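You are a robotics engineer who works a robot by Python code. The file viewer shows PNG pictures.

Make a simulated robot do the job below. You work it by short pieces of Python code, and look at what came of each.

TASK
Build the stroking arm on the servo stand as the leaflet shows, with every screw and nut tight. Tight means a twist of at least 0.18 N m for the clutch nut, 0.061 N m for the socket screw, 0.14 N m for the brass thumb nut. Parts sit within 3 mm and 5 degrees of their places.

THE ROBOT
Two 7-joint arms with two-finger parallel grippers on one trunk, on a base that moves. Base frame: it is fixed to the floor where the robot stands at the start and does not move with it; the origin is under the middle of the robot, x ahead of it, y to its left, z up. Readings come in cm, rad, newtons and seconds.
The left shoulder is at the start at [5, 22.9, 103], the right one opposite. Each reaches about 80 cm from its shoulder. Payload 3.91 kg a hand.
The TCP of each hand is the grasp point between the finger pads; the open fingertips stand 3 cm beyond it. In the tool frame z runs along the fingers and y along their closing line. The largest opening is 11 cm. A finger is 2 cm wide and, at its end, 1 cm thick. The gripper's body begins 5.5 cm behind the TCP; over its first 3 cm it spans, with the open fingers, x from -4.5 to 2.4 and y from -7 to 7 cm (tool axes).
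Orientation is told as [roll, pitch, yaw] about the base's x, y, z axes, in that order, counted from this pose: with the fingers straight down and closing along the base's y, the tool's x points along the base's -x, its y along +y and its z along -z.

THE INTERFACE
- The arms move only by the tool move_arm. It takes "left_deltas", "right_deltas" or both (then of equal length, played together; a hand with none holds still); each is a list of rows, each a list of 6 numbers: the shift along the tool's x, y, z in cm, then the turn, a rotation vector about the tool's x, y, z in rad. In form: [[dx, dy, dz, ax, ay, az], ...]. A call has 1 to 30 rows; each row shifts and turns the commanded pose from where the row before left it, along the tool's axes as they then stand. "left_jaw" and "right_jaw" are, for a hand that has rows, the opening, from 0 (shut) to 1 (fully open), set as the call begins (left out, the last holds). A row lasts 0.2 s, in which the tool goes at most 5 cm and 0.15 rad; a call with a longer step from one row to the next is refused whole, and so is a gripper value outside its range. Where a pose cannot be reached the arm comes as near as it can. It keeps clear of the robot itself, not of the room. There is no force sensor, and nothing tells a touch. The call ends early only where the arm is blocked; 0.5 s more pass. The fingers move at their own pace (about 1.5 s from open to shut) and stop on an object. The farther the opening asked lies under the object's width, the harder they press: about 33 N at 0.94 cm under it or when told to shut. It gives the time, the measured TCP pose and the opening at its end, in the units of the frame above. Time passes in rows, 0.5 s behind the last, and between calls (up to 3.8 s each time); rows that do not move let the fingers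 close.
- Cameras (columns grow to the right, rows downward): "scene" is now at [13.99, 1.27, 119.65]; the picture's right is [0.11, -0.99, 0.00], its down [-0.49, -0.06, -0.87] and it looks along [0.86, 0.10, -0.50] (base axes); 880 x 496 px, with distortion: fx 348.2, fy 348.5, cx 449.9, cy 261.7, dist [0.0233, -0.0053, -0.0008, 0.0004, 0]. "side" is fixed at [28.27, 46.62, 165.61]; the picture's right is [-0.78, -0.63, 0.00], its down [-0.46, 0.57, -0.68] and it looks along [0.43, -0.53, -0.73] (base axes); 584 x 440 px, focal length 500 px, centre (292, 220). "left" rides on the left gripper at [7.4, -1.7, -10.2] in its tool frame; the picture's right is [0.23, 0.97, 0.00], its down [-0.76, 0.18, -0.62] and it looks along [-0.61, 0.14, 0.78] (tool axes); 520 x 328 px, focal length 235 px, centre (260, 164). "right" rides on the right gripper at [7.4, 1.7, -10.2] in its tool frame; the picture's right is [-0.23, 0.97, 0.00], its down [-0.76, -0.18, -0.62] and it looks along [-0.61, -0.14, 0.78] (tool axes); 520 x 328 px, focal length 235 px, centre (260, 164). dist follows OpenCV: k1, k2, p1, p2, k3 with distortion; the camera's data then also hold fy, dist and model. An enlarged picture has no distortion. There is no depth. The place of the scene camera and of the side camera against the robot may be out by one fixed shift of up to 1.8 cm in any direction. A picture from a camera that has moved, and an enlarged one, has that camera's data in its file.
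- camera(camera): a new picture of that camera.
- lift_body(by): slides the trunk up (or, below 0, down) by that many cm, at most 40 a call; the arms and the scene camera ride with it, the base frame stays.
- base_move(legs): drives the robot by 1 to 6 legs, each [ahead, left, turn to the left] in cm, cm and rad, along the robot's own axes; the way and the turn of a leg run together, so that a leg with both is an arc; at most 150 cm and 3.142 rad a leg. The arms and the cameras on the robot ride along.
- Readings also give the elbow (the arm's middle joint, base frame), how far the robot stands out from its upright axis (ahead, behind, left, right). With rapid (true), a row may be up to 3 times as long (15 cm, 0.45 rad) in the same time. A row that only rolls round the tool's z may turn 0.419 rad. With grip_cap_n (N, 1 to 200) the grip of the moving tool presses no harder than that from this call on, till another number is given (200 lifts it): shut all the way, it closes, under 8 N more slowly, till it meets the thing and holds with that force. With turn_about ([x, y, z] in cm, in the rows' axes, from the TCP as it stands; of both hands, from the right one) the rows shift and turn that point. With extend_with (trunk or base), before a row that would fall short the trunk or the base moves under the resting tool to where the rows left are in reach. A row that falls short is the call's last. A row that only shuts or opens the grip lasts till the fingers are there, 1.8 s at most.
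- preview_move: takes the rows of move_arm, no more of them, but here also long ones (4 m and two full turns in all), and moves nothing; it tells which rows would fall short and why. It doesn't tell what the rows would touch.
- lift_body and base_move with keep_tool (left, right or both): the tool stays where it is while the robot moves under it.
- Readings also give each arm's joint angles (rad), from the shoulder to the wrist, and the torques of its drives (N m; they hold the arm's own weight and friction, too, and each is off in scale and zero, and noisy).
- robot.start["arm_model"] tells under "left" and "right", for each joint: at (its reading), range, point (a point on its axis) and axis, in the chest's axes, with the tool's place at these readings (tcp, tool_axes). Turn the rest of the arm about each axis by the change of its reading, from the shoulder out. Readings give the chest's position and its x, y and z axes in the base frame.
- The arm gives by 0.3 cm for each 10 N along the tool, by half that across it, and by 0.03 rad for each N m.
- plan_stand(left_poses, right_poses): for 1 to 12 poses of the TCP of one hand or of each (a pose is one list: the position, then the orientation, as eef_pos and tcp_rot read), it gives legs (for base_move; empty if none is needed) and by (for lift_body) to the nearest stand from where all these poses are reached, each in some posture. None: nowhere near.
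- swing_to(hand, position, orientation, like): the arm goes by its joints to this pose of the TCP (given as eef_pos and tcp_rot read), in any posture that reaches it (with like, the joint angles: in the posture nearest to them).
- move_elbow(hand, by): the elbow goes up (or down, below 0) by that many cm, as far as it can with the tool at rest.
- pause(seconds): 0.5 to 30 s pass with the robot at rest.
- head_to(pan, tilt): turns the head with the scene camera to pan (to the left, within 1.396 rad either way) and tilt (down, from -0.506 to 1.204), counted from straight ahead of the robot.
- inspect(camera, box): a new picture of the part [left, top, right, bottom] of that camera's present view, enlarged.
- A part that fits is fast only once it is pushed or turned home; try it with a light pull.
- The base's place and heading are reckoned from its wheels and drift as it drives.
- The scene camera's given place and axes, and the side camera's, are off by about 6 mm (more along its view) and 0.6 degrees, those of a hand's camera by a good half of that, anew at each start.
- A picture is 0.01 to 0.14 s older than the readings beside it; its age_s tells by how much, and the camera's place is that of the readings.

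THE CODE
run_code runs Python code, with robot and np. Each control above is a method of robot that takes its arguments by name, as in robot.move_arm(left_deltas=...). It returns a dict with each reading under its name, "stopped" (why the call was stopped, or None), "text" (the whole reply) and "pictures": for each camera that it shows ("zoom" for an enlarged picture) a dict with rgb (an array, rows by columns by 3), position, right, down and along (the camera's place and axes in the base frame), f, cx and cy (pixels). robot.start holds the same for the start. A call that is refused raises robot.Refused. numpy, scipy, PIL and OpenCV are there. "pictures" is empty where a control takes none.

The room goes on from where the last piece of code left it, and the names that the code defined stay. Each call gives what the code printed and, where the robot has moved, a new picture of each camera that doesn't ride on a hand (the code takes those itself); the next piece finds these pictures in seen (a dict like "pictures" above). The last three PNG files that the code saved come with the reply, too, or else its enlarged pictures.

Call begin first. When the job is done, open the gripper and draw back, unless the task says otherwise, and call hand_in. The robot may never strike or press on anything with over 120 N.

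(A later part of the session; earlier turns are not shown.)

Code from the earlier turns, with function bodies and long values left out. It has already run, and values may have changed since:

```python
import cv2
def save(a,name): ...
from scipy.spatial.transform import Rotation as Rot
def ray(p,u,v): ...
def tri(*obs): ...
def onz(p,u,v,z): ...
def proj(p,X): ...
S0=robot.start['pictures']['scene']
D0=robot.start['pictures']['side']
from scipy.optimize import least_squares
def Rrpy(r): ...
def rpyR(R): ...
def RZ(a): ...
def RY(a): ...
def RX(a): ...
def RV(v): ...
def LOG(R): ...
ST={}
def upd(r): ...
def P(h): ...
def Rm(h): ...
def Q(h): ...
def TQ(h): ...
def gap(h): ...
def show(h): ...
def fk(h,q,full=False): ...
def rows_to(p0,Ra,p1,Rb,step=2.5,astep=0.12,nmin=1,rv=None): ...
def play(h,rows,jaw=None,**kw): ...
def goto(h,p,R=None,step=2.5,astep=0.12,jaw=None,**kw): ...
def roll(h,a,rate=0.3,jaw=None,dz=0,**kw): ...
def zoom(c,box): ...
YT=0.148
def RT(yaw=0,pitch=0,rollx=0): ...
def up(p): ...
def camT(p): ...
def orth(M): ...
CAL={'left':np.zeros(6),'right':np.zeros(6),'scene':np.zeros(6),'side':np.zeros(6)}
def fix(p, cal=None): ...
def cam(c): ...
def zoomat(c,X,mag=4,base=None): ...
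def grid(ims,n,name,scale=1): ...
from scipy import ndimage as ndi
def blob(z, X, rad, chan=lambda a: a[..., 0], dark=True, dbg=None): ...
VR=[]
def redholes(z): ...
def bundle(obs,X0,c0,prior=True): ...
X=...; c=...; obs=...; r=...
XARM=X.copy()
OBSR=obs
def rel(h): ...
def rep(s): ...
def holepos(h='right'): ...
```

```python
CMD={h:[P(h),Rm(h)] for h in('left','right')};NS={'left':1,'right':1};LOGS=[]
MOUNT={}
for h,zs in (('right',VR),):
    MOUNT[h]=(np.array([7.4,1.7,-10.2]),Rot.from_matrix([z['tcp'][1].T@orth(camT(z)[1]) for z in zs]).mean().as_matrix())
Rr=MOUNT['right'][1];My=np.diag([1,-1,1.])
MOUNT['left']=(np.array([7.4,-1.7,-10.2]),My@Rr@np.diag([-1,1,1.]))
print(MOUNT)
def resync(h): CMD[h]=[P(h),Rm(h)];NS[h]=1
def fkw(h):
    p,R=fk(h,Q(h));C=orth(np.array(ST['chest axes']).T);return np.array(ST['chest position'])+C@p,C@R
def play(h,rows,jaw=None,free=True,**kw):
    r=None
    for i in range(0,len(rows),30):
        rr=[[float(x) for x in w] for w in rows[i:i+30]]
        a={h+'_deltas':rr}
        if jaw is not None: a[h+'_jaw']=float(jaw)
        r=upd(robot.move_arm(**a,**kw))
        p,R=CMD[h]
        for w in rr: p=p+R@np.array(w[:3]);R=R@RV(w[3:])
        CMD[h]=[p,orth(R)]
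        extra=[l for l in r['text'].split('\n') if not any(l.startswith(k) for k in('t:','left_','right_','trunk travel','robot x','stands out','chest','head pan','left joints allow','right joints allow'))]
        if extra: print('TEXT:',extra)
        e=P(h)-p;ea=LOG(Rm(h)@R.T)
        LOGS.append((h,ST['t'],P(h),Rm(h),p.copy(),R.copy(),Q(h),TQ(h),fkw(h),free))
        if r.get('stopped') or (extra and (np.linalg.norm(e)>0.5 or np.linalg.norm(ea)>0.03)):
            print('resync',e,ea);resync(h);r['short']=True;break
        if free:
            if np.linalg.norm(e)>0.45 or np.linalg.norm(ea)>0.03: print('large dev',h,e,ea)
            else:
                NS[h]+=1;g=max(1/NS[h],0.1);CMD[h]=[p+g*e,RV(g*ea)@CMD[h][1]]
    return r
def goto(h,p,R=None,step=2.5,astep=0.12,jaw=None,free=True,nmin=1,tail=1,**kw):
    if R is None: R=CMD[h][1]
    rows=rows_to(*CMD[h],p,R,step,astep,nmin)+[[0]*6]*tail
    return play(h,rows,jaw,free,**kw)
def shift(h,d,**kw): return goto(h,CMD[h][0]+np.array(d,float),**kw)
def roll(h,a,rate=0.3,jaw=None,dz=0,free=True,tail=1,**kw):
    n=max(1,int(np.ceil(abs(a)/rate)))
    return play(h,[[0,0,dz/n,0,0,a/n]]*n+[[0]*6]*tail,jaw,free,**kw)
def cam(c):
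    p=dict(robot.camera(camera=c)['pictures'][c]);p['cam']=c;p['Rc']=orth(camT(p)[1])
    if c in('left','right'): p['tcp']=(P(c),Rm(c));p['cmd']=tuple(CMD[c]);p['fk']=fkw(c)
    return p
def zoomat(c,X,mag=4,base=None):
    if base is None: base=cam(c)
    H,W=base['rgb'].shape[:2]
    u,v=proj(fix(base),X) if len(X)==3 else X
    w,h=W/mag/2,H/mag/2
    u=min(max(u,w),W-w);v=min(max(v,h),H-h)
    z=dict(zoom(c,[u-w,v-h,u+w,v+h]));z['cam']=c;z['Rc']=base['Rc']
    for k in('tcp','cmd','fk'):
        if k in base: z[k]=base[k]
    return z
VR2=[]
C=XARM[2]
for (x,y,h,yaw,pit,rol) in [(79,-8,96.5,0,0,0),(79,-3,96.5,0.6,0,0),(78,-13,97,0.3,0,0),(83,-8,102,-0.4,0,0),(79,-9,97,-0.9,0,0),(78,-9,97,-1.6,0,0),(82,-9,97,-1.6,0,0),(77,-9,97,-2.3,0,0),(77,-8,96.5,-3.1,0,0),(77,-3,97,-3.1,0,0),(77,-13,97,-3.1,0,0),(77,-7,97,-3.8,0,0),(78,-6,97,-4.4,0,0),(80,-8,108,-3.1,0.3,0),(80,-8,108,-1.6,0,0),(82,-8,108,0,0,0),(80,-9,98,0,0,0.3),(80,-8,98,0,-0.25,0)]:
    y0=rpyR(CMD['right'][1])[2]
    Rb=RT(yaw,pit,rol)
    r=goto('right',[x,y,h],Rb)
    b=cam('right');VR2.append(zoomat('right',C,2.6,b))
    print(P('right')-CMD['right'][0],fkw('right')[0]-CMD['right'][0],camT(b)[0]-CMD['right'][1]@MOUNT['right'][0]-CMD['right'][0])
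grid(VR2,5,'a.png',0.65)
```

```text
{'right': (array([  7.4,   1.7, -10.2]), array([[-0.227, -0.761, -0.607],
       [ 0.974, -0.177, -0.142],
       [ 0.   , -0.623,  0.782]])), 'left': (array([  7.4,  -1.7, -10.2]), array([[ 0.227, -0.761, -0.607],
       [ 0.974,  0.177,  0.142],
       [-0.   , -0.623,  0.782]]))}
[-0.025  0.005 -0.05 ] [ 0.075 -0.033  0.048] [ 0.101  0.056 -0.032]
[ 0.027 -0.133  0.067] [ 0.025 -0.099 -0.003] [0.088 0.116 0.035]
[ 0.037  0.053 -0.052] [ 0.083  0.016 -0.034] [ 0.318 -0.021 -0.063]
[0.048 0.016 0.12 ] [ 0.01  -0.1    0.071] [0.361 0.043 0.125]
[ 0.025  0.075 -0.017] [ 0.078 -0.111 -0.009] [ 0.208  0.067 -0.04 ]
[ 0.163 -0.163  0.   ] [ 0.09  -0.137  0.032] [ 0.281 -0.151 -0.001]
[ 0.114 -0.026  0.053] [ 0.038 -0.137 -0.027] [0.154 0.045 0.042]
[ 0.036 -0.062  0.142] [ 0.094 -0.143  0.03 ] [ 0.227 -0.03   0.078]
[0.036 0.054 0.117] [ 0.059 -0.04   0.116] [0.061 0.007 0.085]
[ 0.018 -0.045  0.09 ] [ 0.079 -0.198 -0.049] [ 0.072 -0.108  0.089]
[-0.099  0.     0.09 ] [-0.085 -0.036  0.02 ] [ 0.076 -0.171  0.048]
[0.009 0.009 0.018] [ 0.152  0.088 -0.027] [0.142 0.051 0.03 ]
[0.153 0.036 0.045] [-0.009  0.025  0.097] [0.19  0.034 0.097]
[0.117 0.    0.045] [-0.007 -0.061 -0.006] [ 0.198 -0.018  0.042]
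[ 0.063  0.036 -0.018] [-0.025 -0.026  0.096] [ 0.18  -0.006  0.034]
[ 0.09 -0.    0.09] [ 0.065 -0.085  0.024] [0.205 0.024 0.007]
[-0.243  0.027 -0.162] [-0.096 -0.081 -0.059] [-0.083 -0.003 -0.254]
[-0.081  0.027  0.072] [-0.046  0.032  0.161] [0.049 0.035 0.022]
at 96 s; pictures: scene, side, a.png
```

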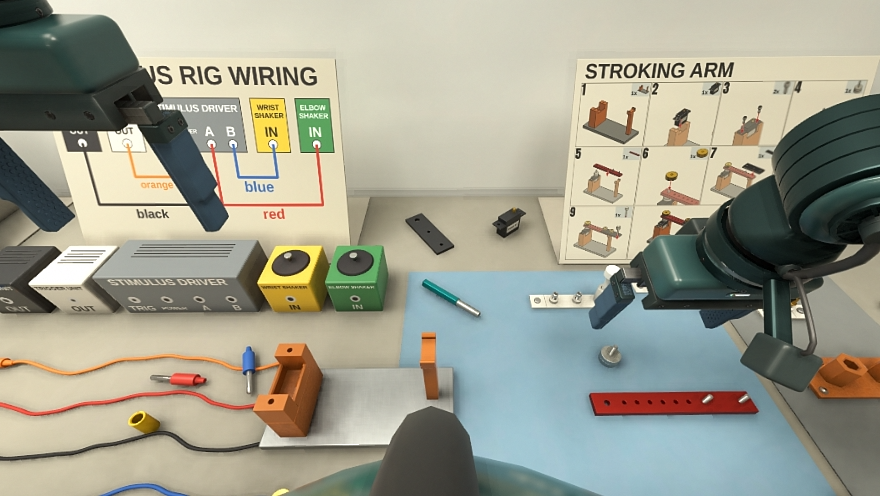

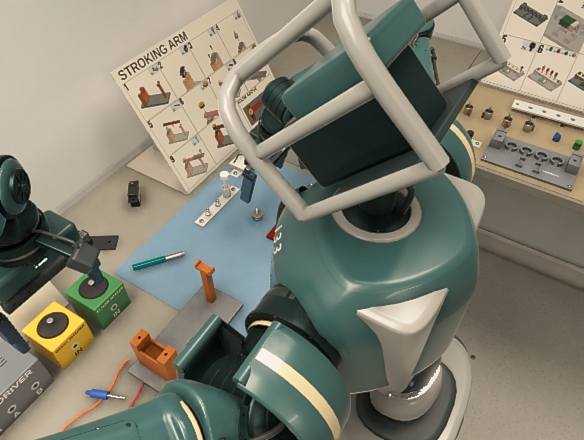

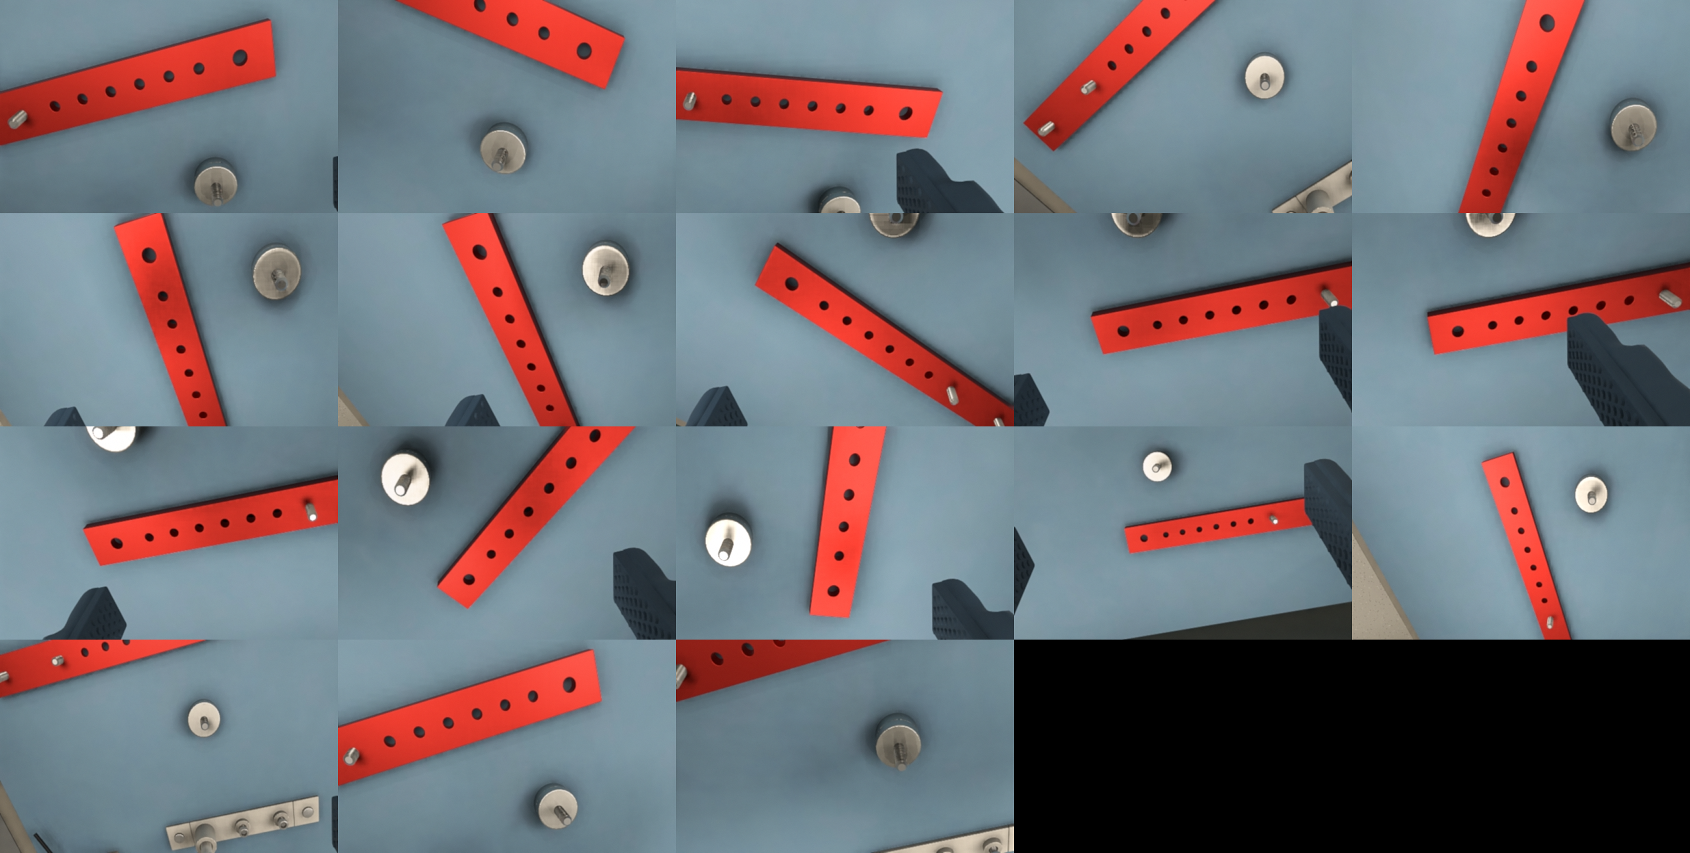

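```python
def srcs(z):
    h=z['cam'];m,Rmn=MOUNT[h];o,Rc=camT(z);Rt=orth(Rc)@Rmn.T
    d={'cam':(o-Rt@m,Rt),'tcp':z['tcp']}
    if 'cmd' in z: d['cmd']=z['cmd'];d['fk']=z['fk']
    return d
WP={'cam':1,'tcp':1,'cmd':1,'fk':1};WR={'cam':1,'tcp':1,'cmd':0,'fk':0}
def toolpose(z):
    d=srcs(z);ks=list(d)
    wp=np.array([WP[k] for k in ks],float);wr=np.array([WR[k] for k in ks],float)
    if wp.sum()==0: wp[0]=1
    if wr.sum()==0: wr[0]=1
    R=orth(sum(w*d[k][1] for w,k in zip(wr,ks)))
    return sum(w*d[k][0] for w,k in zip(wp,ks))/wp.sum(),R
def fix(p,cal=None):
    c=CAL[p['cam']] if cal is None else cal
    q=dict(p)
    if p['cam'] in MOUNT:
        t,Rt=toolpose(p);m,Rmn=MOUNT[p['cam']];Rc=Rt@Rmn
        q['position']=t+Rt@m+Rc@c[:3];q['right'],q['down'],q['along']=(Rc@RV(c[3:])).T;q['tool']=(t,Rt)
        return q
    o,R=camT(p);Rc=p['Rc'];dR=RV(Rc@c[3:]);R=dR@orth(R)
    q['position']=o+Rc@c[:3];q['right'],q['down'],q['along']=R.T;return q
def bundle(obs,X0,c0):
    zs={id(z):z for z,_,_ in obs};h=obs[0][0]['cam'];m,Rmn=MOUNT[h]
    tp={k:toolpose(z) for k,z in zs.items()}
    T=np.array([tp[id(z)][0]+tp[id(z)][1]@m for z,_,_ in obs]);RC=np.array([tp[id(z)][1]@Rmn for z,_,_ in obs])
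    K=np.array([k for _,k,_ in obs]);N=np.array([[(uv[0]-z['cx'])/z['f'],(uv[1]-z['cy'])/z['f']] for z,_,uv in obs])
    def res(x):
        c=x[:6];X=x[6:].reshape(-1,3)
        Y=(np.einsum('nji,nj->ni',RC,X[K]-T)-c[:3])@RV(c[3:])
        return np.r_[(Y[:,:2]-N*Y[:,2:]).ravel(),c[:3]/0.4*0.1,c[3:]/0.007*0.1]
    s=least_squares(res,np.r_[c0,np.array(X0).ravel()],loss='soft_l1',f_scale=0.1)
    return s.x[:6],s.x[6:].reshape(-1,3),s.fun[:-6].reshape(-1,2)
obs2=[]
for z in VR2:
    for k in range(7):
        b=blob(z,XARM[k],0.75)
        if b is not None and 0.4<b[1]<1.1: obs2.append((z,k,b[0]))
for wp,wr in [('cam','cam'),('tcp','tcp'),('cmd','cmd'),('fk','fk'),('tcp','cam'),('fk','cam'),('cmd','cam'),('cam tcp','cam tcp'),('cam tcp fk','cam tcp fk'),('cam tcp fk cmd','cam tcp'),('cam tcp fk cmd','cam tcp fk'),('cam tcp fk cmd','cam tcp fk cmd')]:
    for k in WP: WP[k]=k in wp.split();WR[k]=k in wr.split()
    c,X,r=bundle(obs2,XARM,CAL['right']);print(wp,'|',wr,round(r.std(),4),c*[1,1,1,1000,1000,1000],X[0],np.linalg.norm(X[6]-X[1])/5)
```

```text
cam | cam 0.0588 [ 0.071  0.449 -0.697  3.833  2.445 -3.798] [75.131 -5.124 86.049] 1.5137570435442194
tcp | tcp 0.0716 [ 0.162  0.459 -0.54   4.589 -2.605  4.191] [75.089 -5.124 86.164] 1.4936945637971926
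cmd | cmd 0.0637 [ 0.143  0.405 -0.448  7.216  0.394  0.465] [75.065 -5.116 85.934] 1.4989590192212636
fk | fk 0.0409 [ 0.018  0.324 -0.265  6.479  1.355 10.054] [75.153 -5.204 86.052] 1.4806596281766837
tcp | cam 0.0753 [ 0.138  0.464 -0.579  3.852 -1.673  3.297] [75.075 -5.128 86.194] 1.4952604711969062
fk | cam 0.0419 [-0.016  0.337 -0.294  6.115  2.575  9.925] [75.153 -5.2   86.074] 1.4825350876363672
cmd | cam 0.0563 [ 0.126  0.466 -0.514  6.69  -0.577  3.937] [75.074 -5.116 86.07 ] 1.4964756030233937
cam tcp | cam tcp 0.0566 [ 0.123  0.457 -0.626  4.225 -0.113 -0.376] [75.109 -5.127 86.117] 1.504140702486049
cam tcp fk | cam tcp fk 0.0436 [ 0.085  0.412 -0.503  4.993  0.506  3.001] [75.124 -5.153 86.091] 1.496304703832074
cam tcp fk cmd | cam tcp 0.0373 [ 0.092  0.425 -0.502  5.461  0.29   3.492] [75.115 -5.141 86.081] 1.4964649794122524
cam tcp fk cmd | cam tcp fk 0.0369 [ 0.098  0.422 -0.5    5.463  0.108  3.349] [75.113 -5.144 86.081] 1.4959961705520224
cam tcp fk cmd | cam tcp fk cmd 0.039 [ 0.098  0.422 -0.497  5.723  0.512  2.206] [75.109 -5.145 86.066] 1.496997389335768
at 96 s; pictures: none, as the robot has not moved
```

```python
WP.update(cam=1,tcp=1,cmd=1,fk=1.5);WR.update(cam=1,tcp=1,cmd=0.3,fk=1)
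c,X,r=bundle(obs2+OBSR,XARM,CAL['right']);print(r.std(),c*[1,1,1,1000,1000,1000],X[0],np.linalg.norm(X[6]-X[1])/5)
c,X,r=bundle(obs2,XARM,CAL['right']);CAL['right']=c;XARM=X;print(r.std(),c*[1,1,1,1000,1000,1000],X[0],np.linalg.norm(X[6]-X[1])/5)
goto('right',[80,-10,110],RT());goto('right',[72,-36,112],RT())
resync('left')
goto('left',[78,15,110],RT());goto('left',[78,-3,104],RT());show('left')
VL=[]
for (x,y,h,yaw,pit,rol) in [(78,-7,96.5,0,0,0),(78,-3,96.5,0.6,0,0),(78,-7,97,1.3,0,0),(76,-10,97,0.2,0,0),(78,-7,97,-0.7,0,0),(77,-7,97,-1.5,0,0),(79,-5,97,-1.6,0,0),(76,-8,97,-2.3,0,0),(76,-8,96.5,-3.1,0,0),(76,-3,97,-3.1,0,0),(76,-7,97,-3.6,0,0),(78,-6,106,-3.1,0,0),(77,-6,106,-1.6,0,0),(76,-6,106,0,0,0),(78,-8,98,0,0,-0.3),(76,-6,98,0,-0.15,0)]:
    r=goto('left',[x,y,h],RT(yaw,pit,rol))
    VL.append(zoomat('left',C,2.6))
grid(VL,4,'a.png',0.7);show('left')
```

```text
0.04392320274985823 [ 0.094  0.47  -0.536  5.455 -0.235  4.109] [75.124 -5.138 86.163] 1.495683434746963
0.036047014043270105 [ 0.086  0.411 -0.473  5.652  0.492  3.653] [75.116 -5.151 86.072] 1.4947415683882135
TEXT: ['right hand out of reach, approached as far as the arm can: row 6 (row 6: joint 6 at its end (1 is at the shoulder); short by 1.9 cm and 0.0 rad)']
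resync [ 4.   13.64 -0.94] [ 0.005 -0.002  0.006]
left p [ 77.98  -3.04 103.93] rpy [-0.001  0.001  0.146] gap 10.99 q [ 2.192 -0.314 -1.866  1.393  2.276 -1.26   1.501] tq [10.63  6.61  4.8  -3.34 -0.03 -0.02  0.02]
TEXT: ['left hand out of reach, approached as far as the arm can: row 2 (row 2: joint 2 at its end (1 is at the shoulder); short by 0.4 cm and 0.052 rad)']
resync [1.76 2.85 0.19] [-0.006  0.007  0.94 ]
TEXT: ['left hand out of reach, approached as far as the arm can: row 5 (row 5: joint 2 at its end (1 is at the shoulder); short by 0.4 cm and 0.052 rad)']
resync [ 0.79  0.86 -0.01] [-0.001 -0.005  0.172]
TEXT: ['left hand out of reach, approached as far as the arm can: row 3 (row 3: joint 2 at its end (1 is at the shoulder); short by 0.4 cm and 0.122 rad)']
resync [0.86 0.73 0.34] [ 0.002 -0.001  0.771]
left p [75.93 -5.99 98.03] rpy [ 0.002 -0.149  0.146] gap 10.99 q [ 1.941 -0.412 -1.792  1.454  1.819 -1.295  1.808] tq [10.21  4.73  6.04 -2.1  -0.18 -0.04  0.04]
at 134 s; pictures: scene, side, a.png
```

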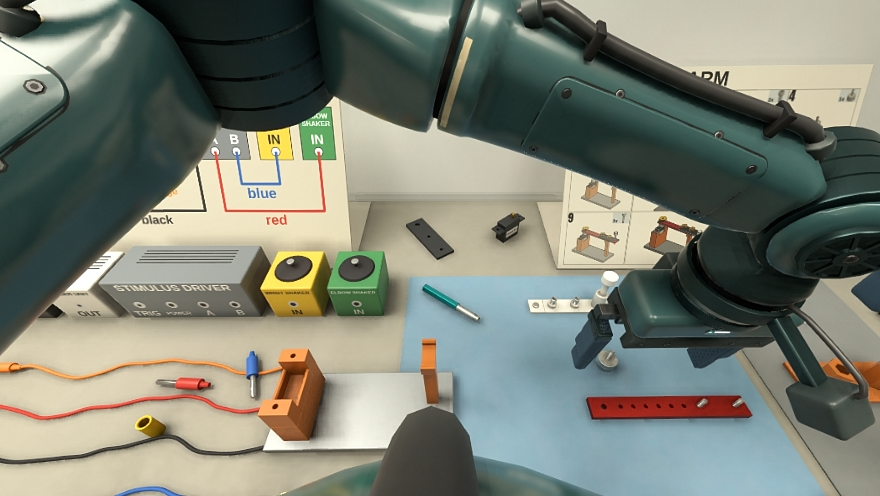

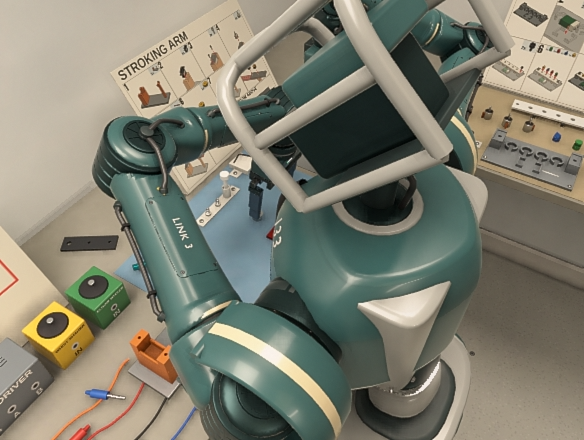

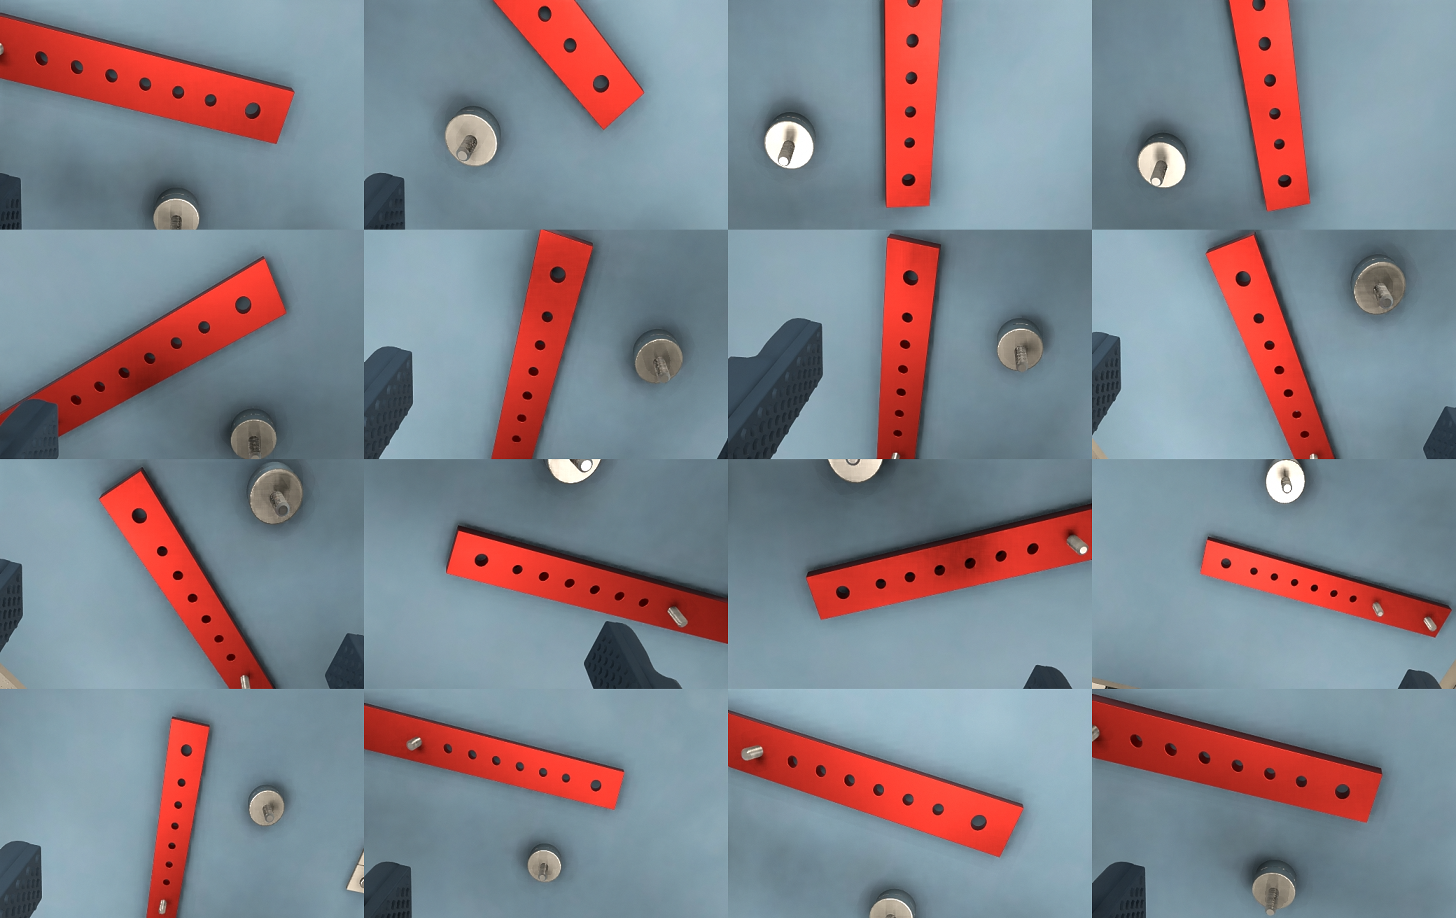

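```python
def blob(z,X,rad,chan=lambda a:a[...,0],dark=True):
    zf=fix(z);u,v=proj(zf,X);d=(np.array(X)-zf['position'])@zf['along'];r=int(rad*z['f']/d)
    a=chan(z['rgb'].astype(float));H,W=a.shape
    if not dark: a=-a
    u0,v0=int(u)-r,int(v)-r
    if u0<0 or v0<0 or u0+2*r>=W or v0+2*r>=H: return None
    s=cv2.resize(a[v0:v0+2*r,u0:u0+2*r],None,fx=4,fy=4,interpolation=cv2.INTER_CUBIC)
    lo=np.percentile(s,3);hi=np.median(s);m=s<(lo+hi)/2
    lab,n=ndi.label(m);best=None
    for k in range(1,n+1):
        mk=ndi.binary_fill_holes(lab==k)
        if mk[0].any() or mk[-1].any() or mk[:,0].any() or mk[:,-1].any() or mk.sum()<100: continue
        c=np.array(ndi.center_of_mass(mk));dd=np.linalg.norm(c-4*r)
        if best is None or dd<best[0]: best=(dd,c,mk.sum())
    if best is None: return None
    return np.array([u0+(best[1][1]+.5)/4,v0+(best[1][0]+.5)/4]),2*np.sqrt(best[2]/16/np.pi)*d/z['f']
X=XARM.copy()
for it,rad in enumerate((1.0,0.8,0.75)):
    obsL=[]
    for z in VL:
        for k in range(7):
            b=blob(z,X[k],rad)
            if b is not None and 0.4<b[1]<1.1 and (k==0)==(b[1]>0.66): obsL.append((z,k,b[0]))
    c,X,r=bundle(obsL,X,CAL['left']);CAL['left']=c;print(len(obsL),r.std(),c*[1,1,1,1000,1000,1000],X[0],np.linalg.norm(X[6]-X[1])/5)
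print(X-XARM)
_play=play
class Short(Exception): pass
def play(h,rows,jaw=None,free=True,ok=False,**kw):
    r=_play(h,rows,jaw,free,**kw)
    if r.get('short') and not ok: raise Short(h)
    return r
goto('left',[78,0,106],RT());goto('left',[76,30,106],RT());show('left');show('right')
```

```text
103 0.032621262808718285 [ 0.203 -0.089  0.109  2.974 -3.97  -0.431] [75.09  -5.195 86.095] 1.5028141859921942
103 0.032597401500964886 [ 0.203 -0.089  0.109  2.965 -3.958 -0.421] [75.09  -5.195 86.095] 1.5027757392243477
103 0.032605871974401 [ 0.203 -0.089  0.109  2.962 -3.958 -0.419] [75.09  -5.195 86.095] 1.502775202777851
[[-0.026 -0.044  0.023]
 [-0.028 -0.04   0.002]
 [-0.026 -0.043 -0.002]
 [-0.022 -0.042 -0.005]
 [-0.019 -0.047 -0.009]
 [-0.012 -0.062 -0.029]
 [-0.014 -0.078 -0.047]]
left p [ 76.28  30.2  105.86] rpy [-0.005 -0.001  0.144] gap 10.99 q [ 1.986  0.826 -1.7    2.147  1.902 -1.566  1.302] tq [10.43 -1.4   5.51 -2.17  0.03 -0.2   0.04]
right p [ 76.04 -22.46 110.88] rpy [ 0.003 -0.001  0.154] gap 10.98 q [ 2.143  1.553 -1.573  2.248 -1.18   1.995 -2.367] tq [ 6.96 -5.32  3.66 -2.15  0.06  0.07  0.04]
at 138 s; pictures: scene, side
```

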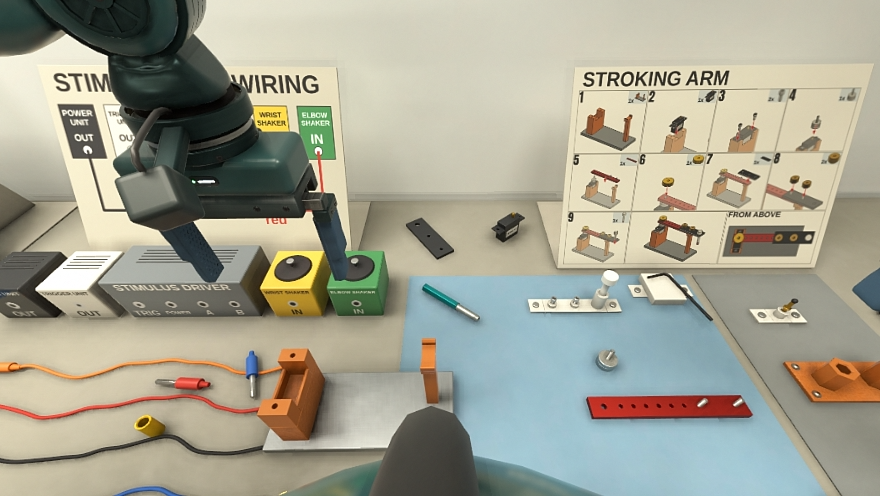

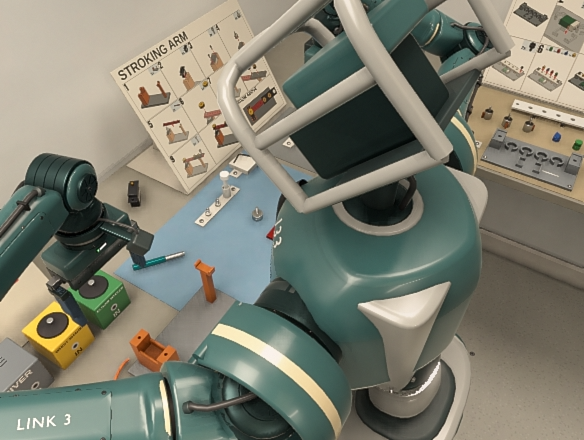

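```python
VS=[]
Cs=np.array([69.8,29.7,93.3])
for (x,y,h,yaw) in [(73,30,101,0),(72,30,101,-0.8),(71,32,102,-1.6),(71,30,103,-3.0),(72,30,101,0.8)]:
    goto('left',[x,y,h],RT(yaw));VS.append(zoomat('left',Cs,2.6));print(Q('left'))
grid(VS,3,'a.png',1.1)
```

```text
[ 1.929  0.871 -1.78   2.304  1.784 -1.466  1.398]
[ 1.894  0.883 -1.73   2.339  1.78  -1.497  0.63 ]
[ 1.855  0.983 -1.658  2.377  1.785 -1.557 -0.213]
[ 1.82   0.902 -1.567  2.36   1.822 -1.602 -1.536]
TEXT: ['left hand out of reach, approached as far as the arm can: row 14 (row 14: joint 6, 7 at its end (1 is at the shoulder); short by 0.2 cm and 0.087 rad)']
resync [-0.46  0.02  0.91] [-0.003  0.     0.957]
Traceback (most recent call last):
  File "code22", line 5, in <module>
    goto('left',[x,y,h],RT(yaw));VS.append(zoomat('left',Cs,2.6));print(Q('left'))
    ~~~~^^^^^^^^^^^^^^^^^^^^^^^^
  File "code18", line 36, in goto
    return play(h,rows,jaw,free,**kw)
  File "code21", line 31, in play
    if r.get('short') and not ok: raise Short(h)
                                  ^^^^^^^^^^^^^^
Short: left
at 149 s; pictures: scene, side, 288_zoom.png, 291_zoom.png, 294_zoom.png
```

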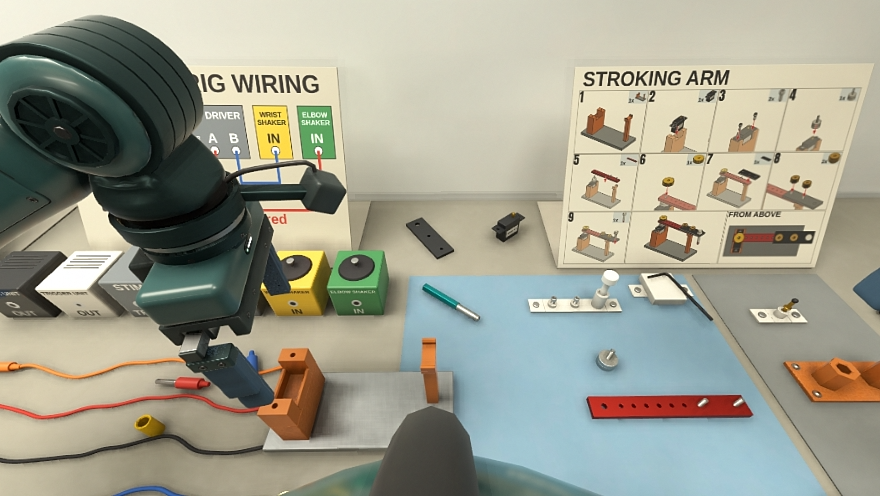

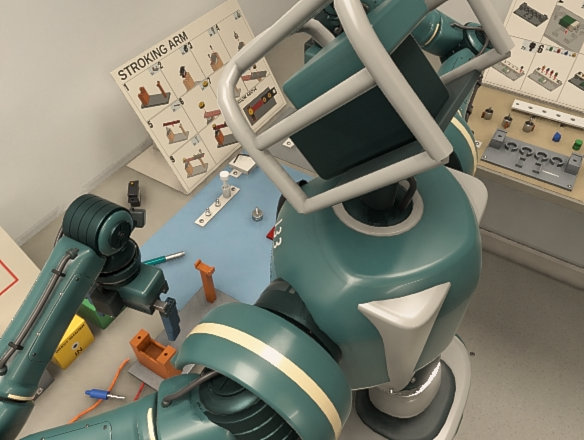

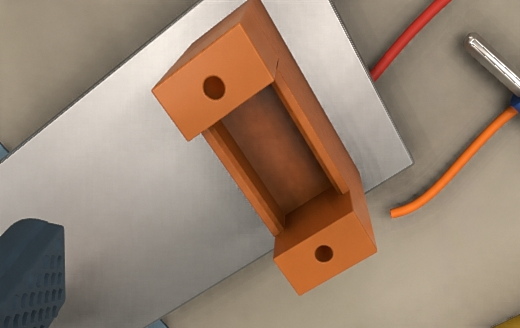

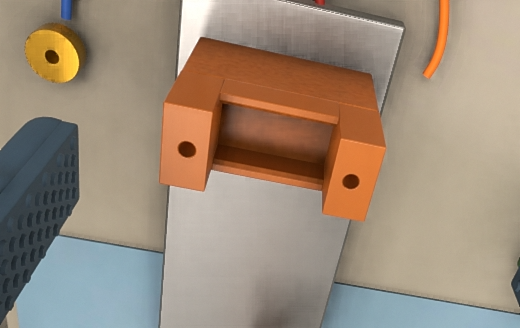

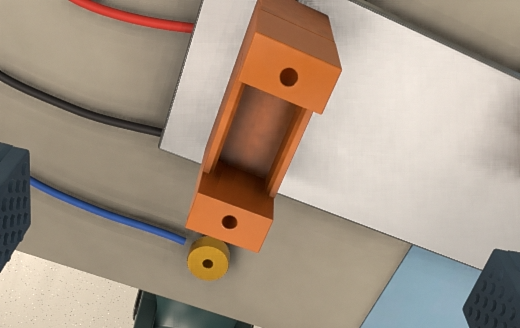

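```python
S7={'left':-1,'right':1}
def rows_path(poses):
    return [list(Ra.T@(pb-pa))+list(LOG(Ra.T@Rb)) for (pa,Ra),(pb,Rb) in zip(poses[:-1],poses[1:])]
def plan_rows(h,p,R,step=2.5,astep=0.12,nmin=1,start=None,tw=None):
    p0,Ra=CMD[h] if start is None else start;p=np.array(p,float)
    za,zb=Ra[:,2],R[:,2];ax=np.cross(za,zb);s=np.linalg.norm(ax)
    sw=ax/s*np.arctan2(s,za@zb) if s>1e-9 else np.zeros(3)
    M=(RV(sw)@Ra).T@R;t=np.arctan2(M[1,0],M[0,0])
    if tw is None:
        q7=Q(h)[6]
        if abs(t)>0.8 and abs(q7+S7[h]*t)>3.0:
            t2=t-2*np.pi*np.sign(t)
            if abs(q7+S7[h]*t2)<abs(q7+S7[h]*t): t=t2
    else: t+=2*np.pi*np.round((tw-t)/2/np.pi)
    n=max(nmin,int(np.ceil(np.linalg.norm(p-p0)/step)),int(np.ceil(np.hypot(np.linalg.norm(sw),t)/astep)))
    return rows_path([(p0+(p-p0)*k/n,RV(sw*k/n)@Ra@RZ(t*k/n)) for k in range(n+1)])
def goto(h,p,R=None,step=2.5,astep=0.13,jaw=None,free=True,nmin=1,tail=1,tw=None,**kw):
    if R is None: R=CMD[h][1]
    return play(h,plan_rows(h,p,R,step,astep,nmin,tw=tw)+[[0]*6]*tail,jaw,free,**kw)
def preview(h,p,R=None,**kw):
    if R is None: R=CMD[h][1]
    rows=plan_rows(h,p,R,5,0.25,**kw)
    return robot.preview_move(**{h+'_deltas':[[float(x) for x in r] for r in rows]})['text']
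def ortho(z,c,size=(8,8),res=80,yaw=None,grid_=True,lab=True):
    # top view on plane z=c[2]; picture up = table forward (yaw), right = -left
    yaw=YT if yaw is None else yaw
    zf=fix(z);W,H=int(size[0]*res),int(size[1]*res)
    f=np.array([np.cos(yaw),np.sin(yaw),0]);l=np.array([-np.sin(yaw),np.cos(yaw),0])
    uu,vv=np.meshgrid((np.arange(W)+.5-W/2)/res,(np.arange(H)+.5-H/2)/res)
    X=np.array(c,float)-uu.reshape(-1,1)*l-vv.reshape(-1,1)*f
    uv=proj(zf,X).astype(np.float32)-.5
    im=cv2.remap(z['rgb'],uv[:,0].reshape(H,W),uv[:,1].reshape(H,W),cv2.INTER_CUBIC)
    if grid_:
        for i in range(-int(size[0]/2),int(size[0]/2)+1):
            for j in range(-int(size[1]/2),int(size[1]/2)+1):
                cv2.drawMarker(im,(int(W/2+i*res),int(H/2+j*res)),(0,255,0) if (i or j) else (255,0,255),cv2.MARKER_CROSS,7 if (i or j) else 15,1)
    return im
def T(f,l,z=0,yaw=None):
    yaw=YT if yaw is None else yaw
    return np.array([f*np.cos(yaw)-l*np.sin(yaw),f*np.sin(yaw)+l*np.cos(yaw),z])
def tr(*obs): return tri(*[(fix(z),u,v) for z,u,v in obs])
goto('left',[72,30,102],RT(0.7));VS.append(zoomat('left',Cs,2.6));print(Q('left'))
Hn=tr((VS[1],214,87),(VS[2],187,149),(VS[3],230,222))[0];Hf=tr((VS[1],324,253),(VS[2],351,181),(VS[3],289,77))[0]
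def refine(views,X,rad=0.6,**kw):
    o=[]
    for z in views:
        b=blob(z,X,rad,**kw)
        if b is not None: o.append((z,*b[0]));d=b[1]
    x,e=tr(*o);print(x,e,'dia',round(d,3));return x
Hn=refine(VS,Hn);Hf=refine(VS,Hf);print(Hf-Hn,np.linalg.norm(Hf-Hn),np.arctan2(*(Hf-Hn)[1::-1]))
Cs=(Hn+Hf)/2;YS=np.arctan2(*(Hf-Hn)[1::-1])
grid([ortho(z,Cs,(5,10),70,YS) for z in VS],5,'a.png')
```

```text
[ 1.695  0.881 -1.475  2.327  1.765 -1.66   2.157]
[67.427 29.588 93.635] [0.007, 0.06, 0.038, 0.062, 0.04] dia 0.573
[72.865 30.322 93.653] [0.006, 0.059, 0.045, 0.049, 0.04] dia 0.536
[5.438 0.734 0.018] 5.487413968943253 0.13417858063669072
at 158 s; pictures: scene, side, a.png
```

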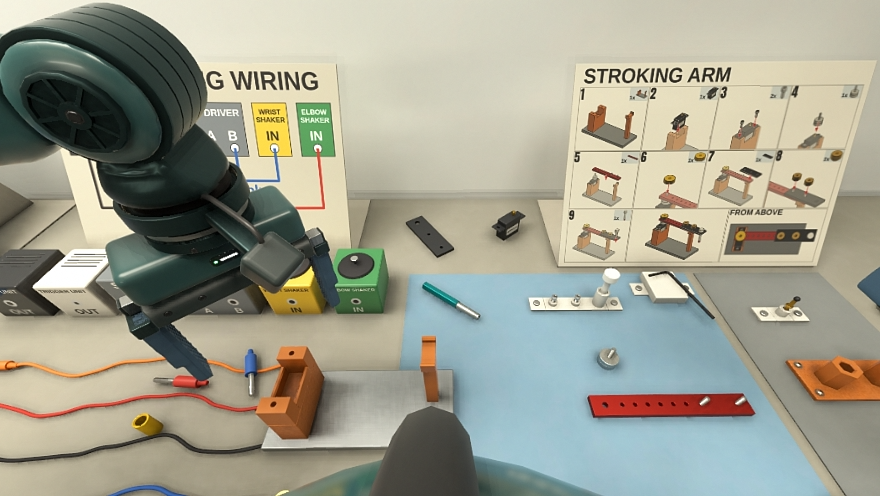

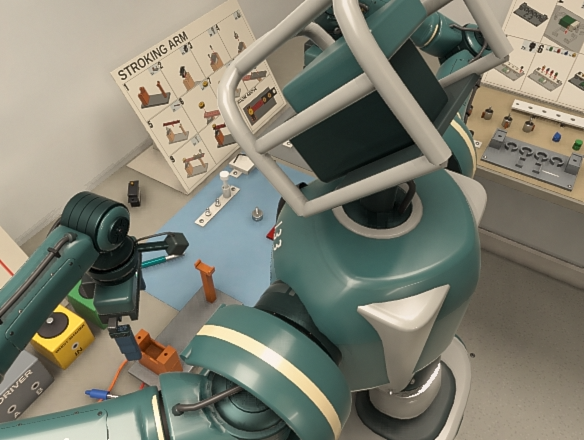

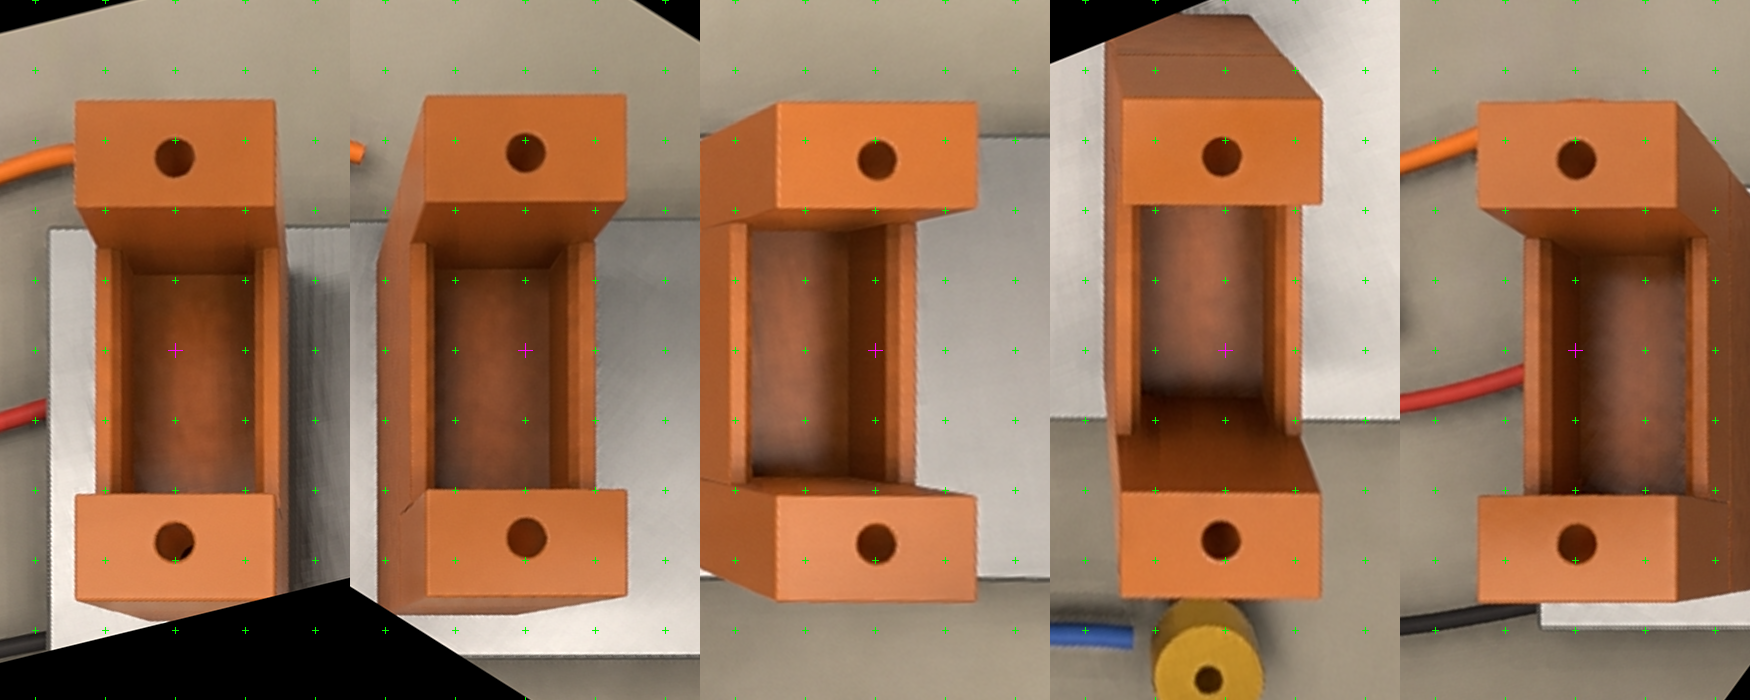

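```python
off=np.array([0.7,-0.8,-1.15])
def uvz(p): return RZ(-YT)@np.array(p)
for k,(a,b) in {'leaf TL':((493,95),(110.5,72)),'leaf BL':((493,212),(188,194)),'leaf TR':((657,92),(236,0)),'leaf BR':((660,210),(287,106))}.items():
    x,e=tri((S0,*a),(D0,*b));print(k,x+off,uvz(x+off),e)
sc=cam('scene')
for k,uv in {'arm hole':(606,405),'wall':(450,199),'supp back':(538,200),'supp front':(557,266),'servo':(507,236),'plate':(430,235),'wiring BR':(349,262),'green':(384,312)}.items():
    x=onz(sc,*uv,85.5 if k!='arm hole' else 86.07);print(k,x,uvz(x))
z1=zoomat('scene',(480,230),6,sc);z2=zoomat('side',(110,215),4)
grid([z1,z2],2,'a.png')
```

```text
leaf TL [112.181   0.308 111.614] [111.    -16.238 111.614] [0.619, 0.619]
leaf BL [97.125 -1.26  86.403] [ 95.877 -15.568  86.403] [0.436, 0.436]
leaf TR [115.589 -39.31  111.831] [108.528 -55.925 111.831] [0.243, 0.243]
leaf BR [101.816 -41.86   86.462] [ 94.53  -56.417  86.462] [0.012, 0.012]
arm hole [75.829 -5.094 86.07 ] [ 74.248 -16.22   86.07 ]
wall [115.944  19.903  85.5  ] [117.612   2.589  85.5  ]
supp back [118.205   1.633  85.5  ] [117.153 -15.815  85.5  ]
supp front [99.349 -1.013 85.5  ] [ 98.113 -15.652  85.5  ]
servo [105.899   7.679  85.5  ] [105.874  -8.021  85.5  ]
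plate [104.11   21.973  85.5  ] [106.212   6.38   85.5  ]
wiring BR [95.136 34.552 85.5  ] [99.191 20.146 85.5  ]
green [85.719 25.649 85.5  ] [88.564 12.729 85.5  ]
at 158 s; pictures: a.png
```

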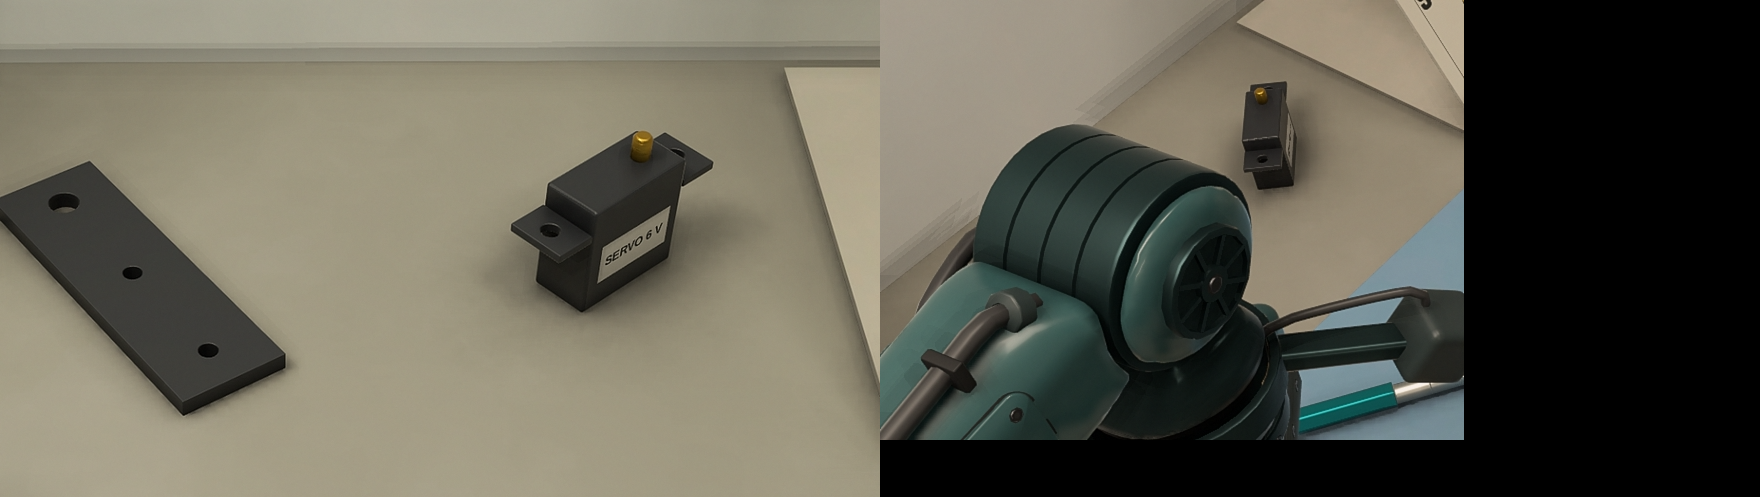

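```python
goto('left',[76,28,107],RT(0))
Sv=T(105.5,-7.5,88.5);Pl=T(106,6.4,86)
VV=[];VP=[]
for (u,v,h,yaw,pit) in [(96,4,101,-0.3,0),(101,-1,97,-0.8,-0.3),(99,-3,98,0,-0.3),(101,3,97,-1.4,-0.25),(101,4,97,0.4,-0.3)]:
    print(preview('left',T(u,v,h),RT(yaw,pit)))
    goto('left',T(u,v,h),RT(yaw,pit));b=cam('left');VV.append(zoomat('left',Sv,4,b));VP.append(zoomat('left',Pl,2.6,b));print(Q('left'))
grid(VV,3,'a.png',1.1);grid(VP,3,'b.png',1.1)
```

```text
every row is in reach
[ 1.648  0.178 -1.51   1.241  1.625 -1.67   0.768]
every row is in reach
[ 1.534  0.134 -1.497  1.18   1.436 -1.33   0.248]
every row is in reach
[ 1.581  0.01  -1.553  1.201  1.292 -1.484  1.204]
every row is in reach
[ 1.496  0.199 -1.429  1.112  1.567 -1.431 -0.501]
every row is in reach
[ 1.587  0.124 -1.576  1.216  1.292 -1.55   1.499]
at 174 s; pictures: scene, side, a.png, b.png
```

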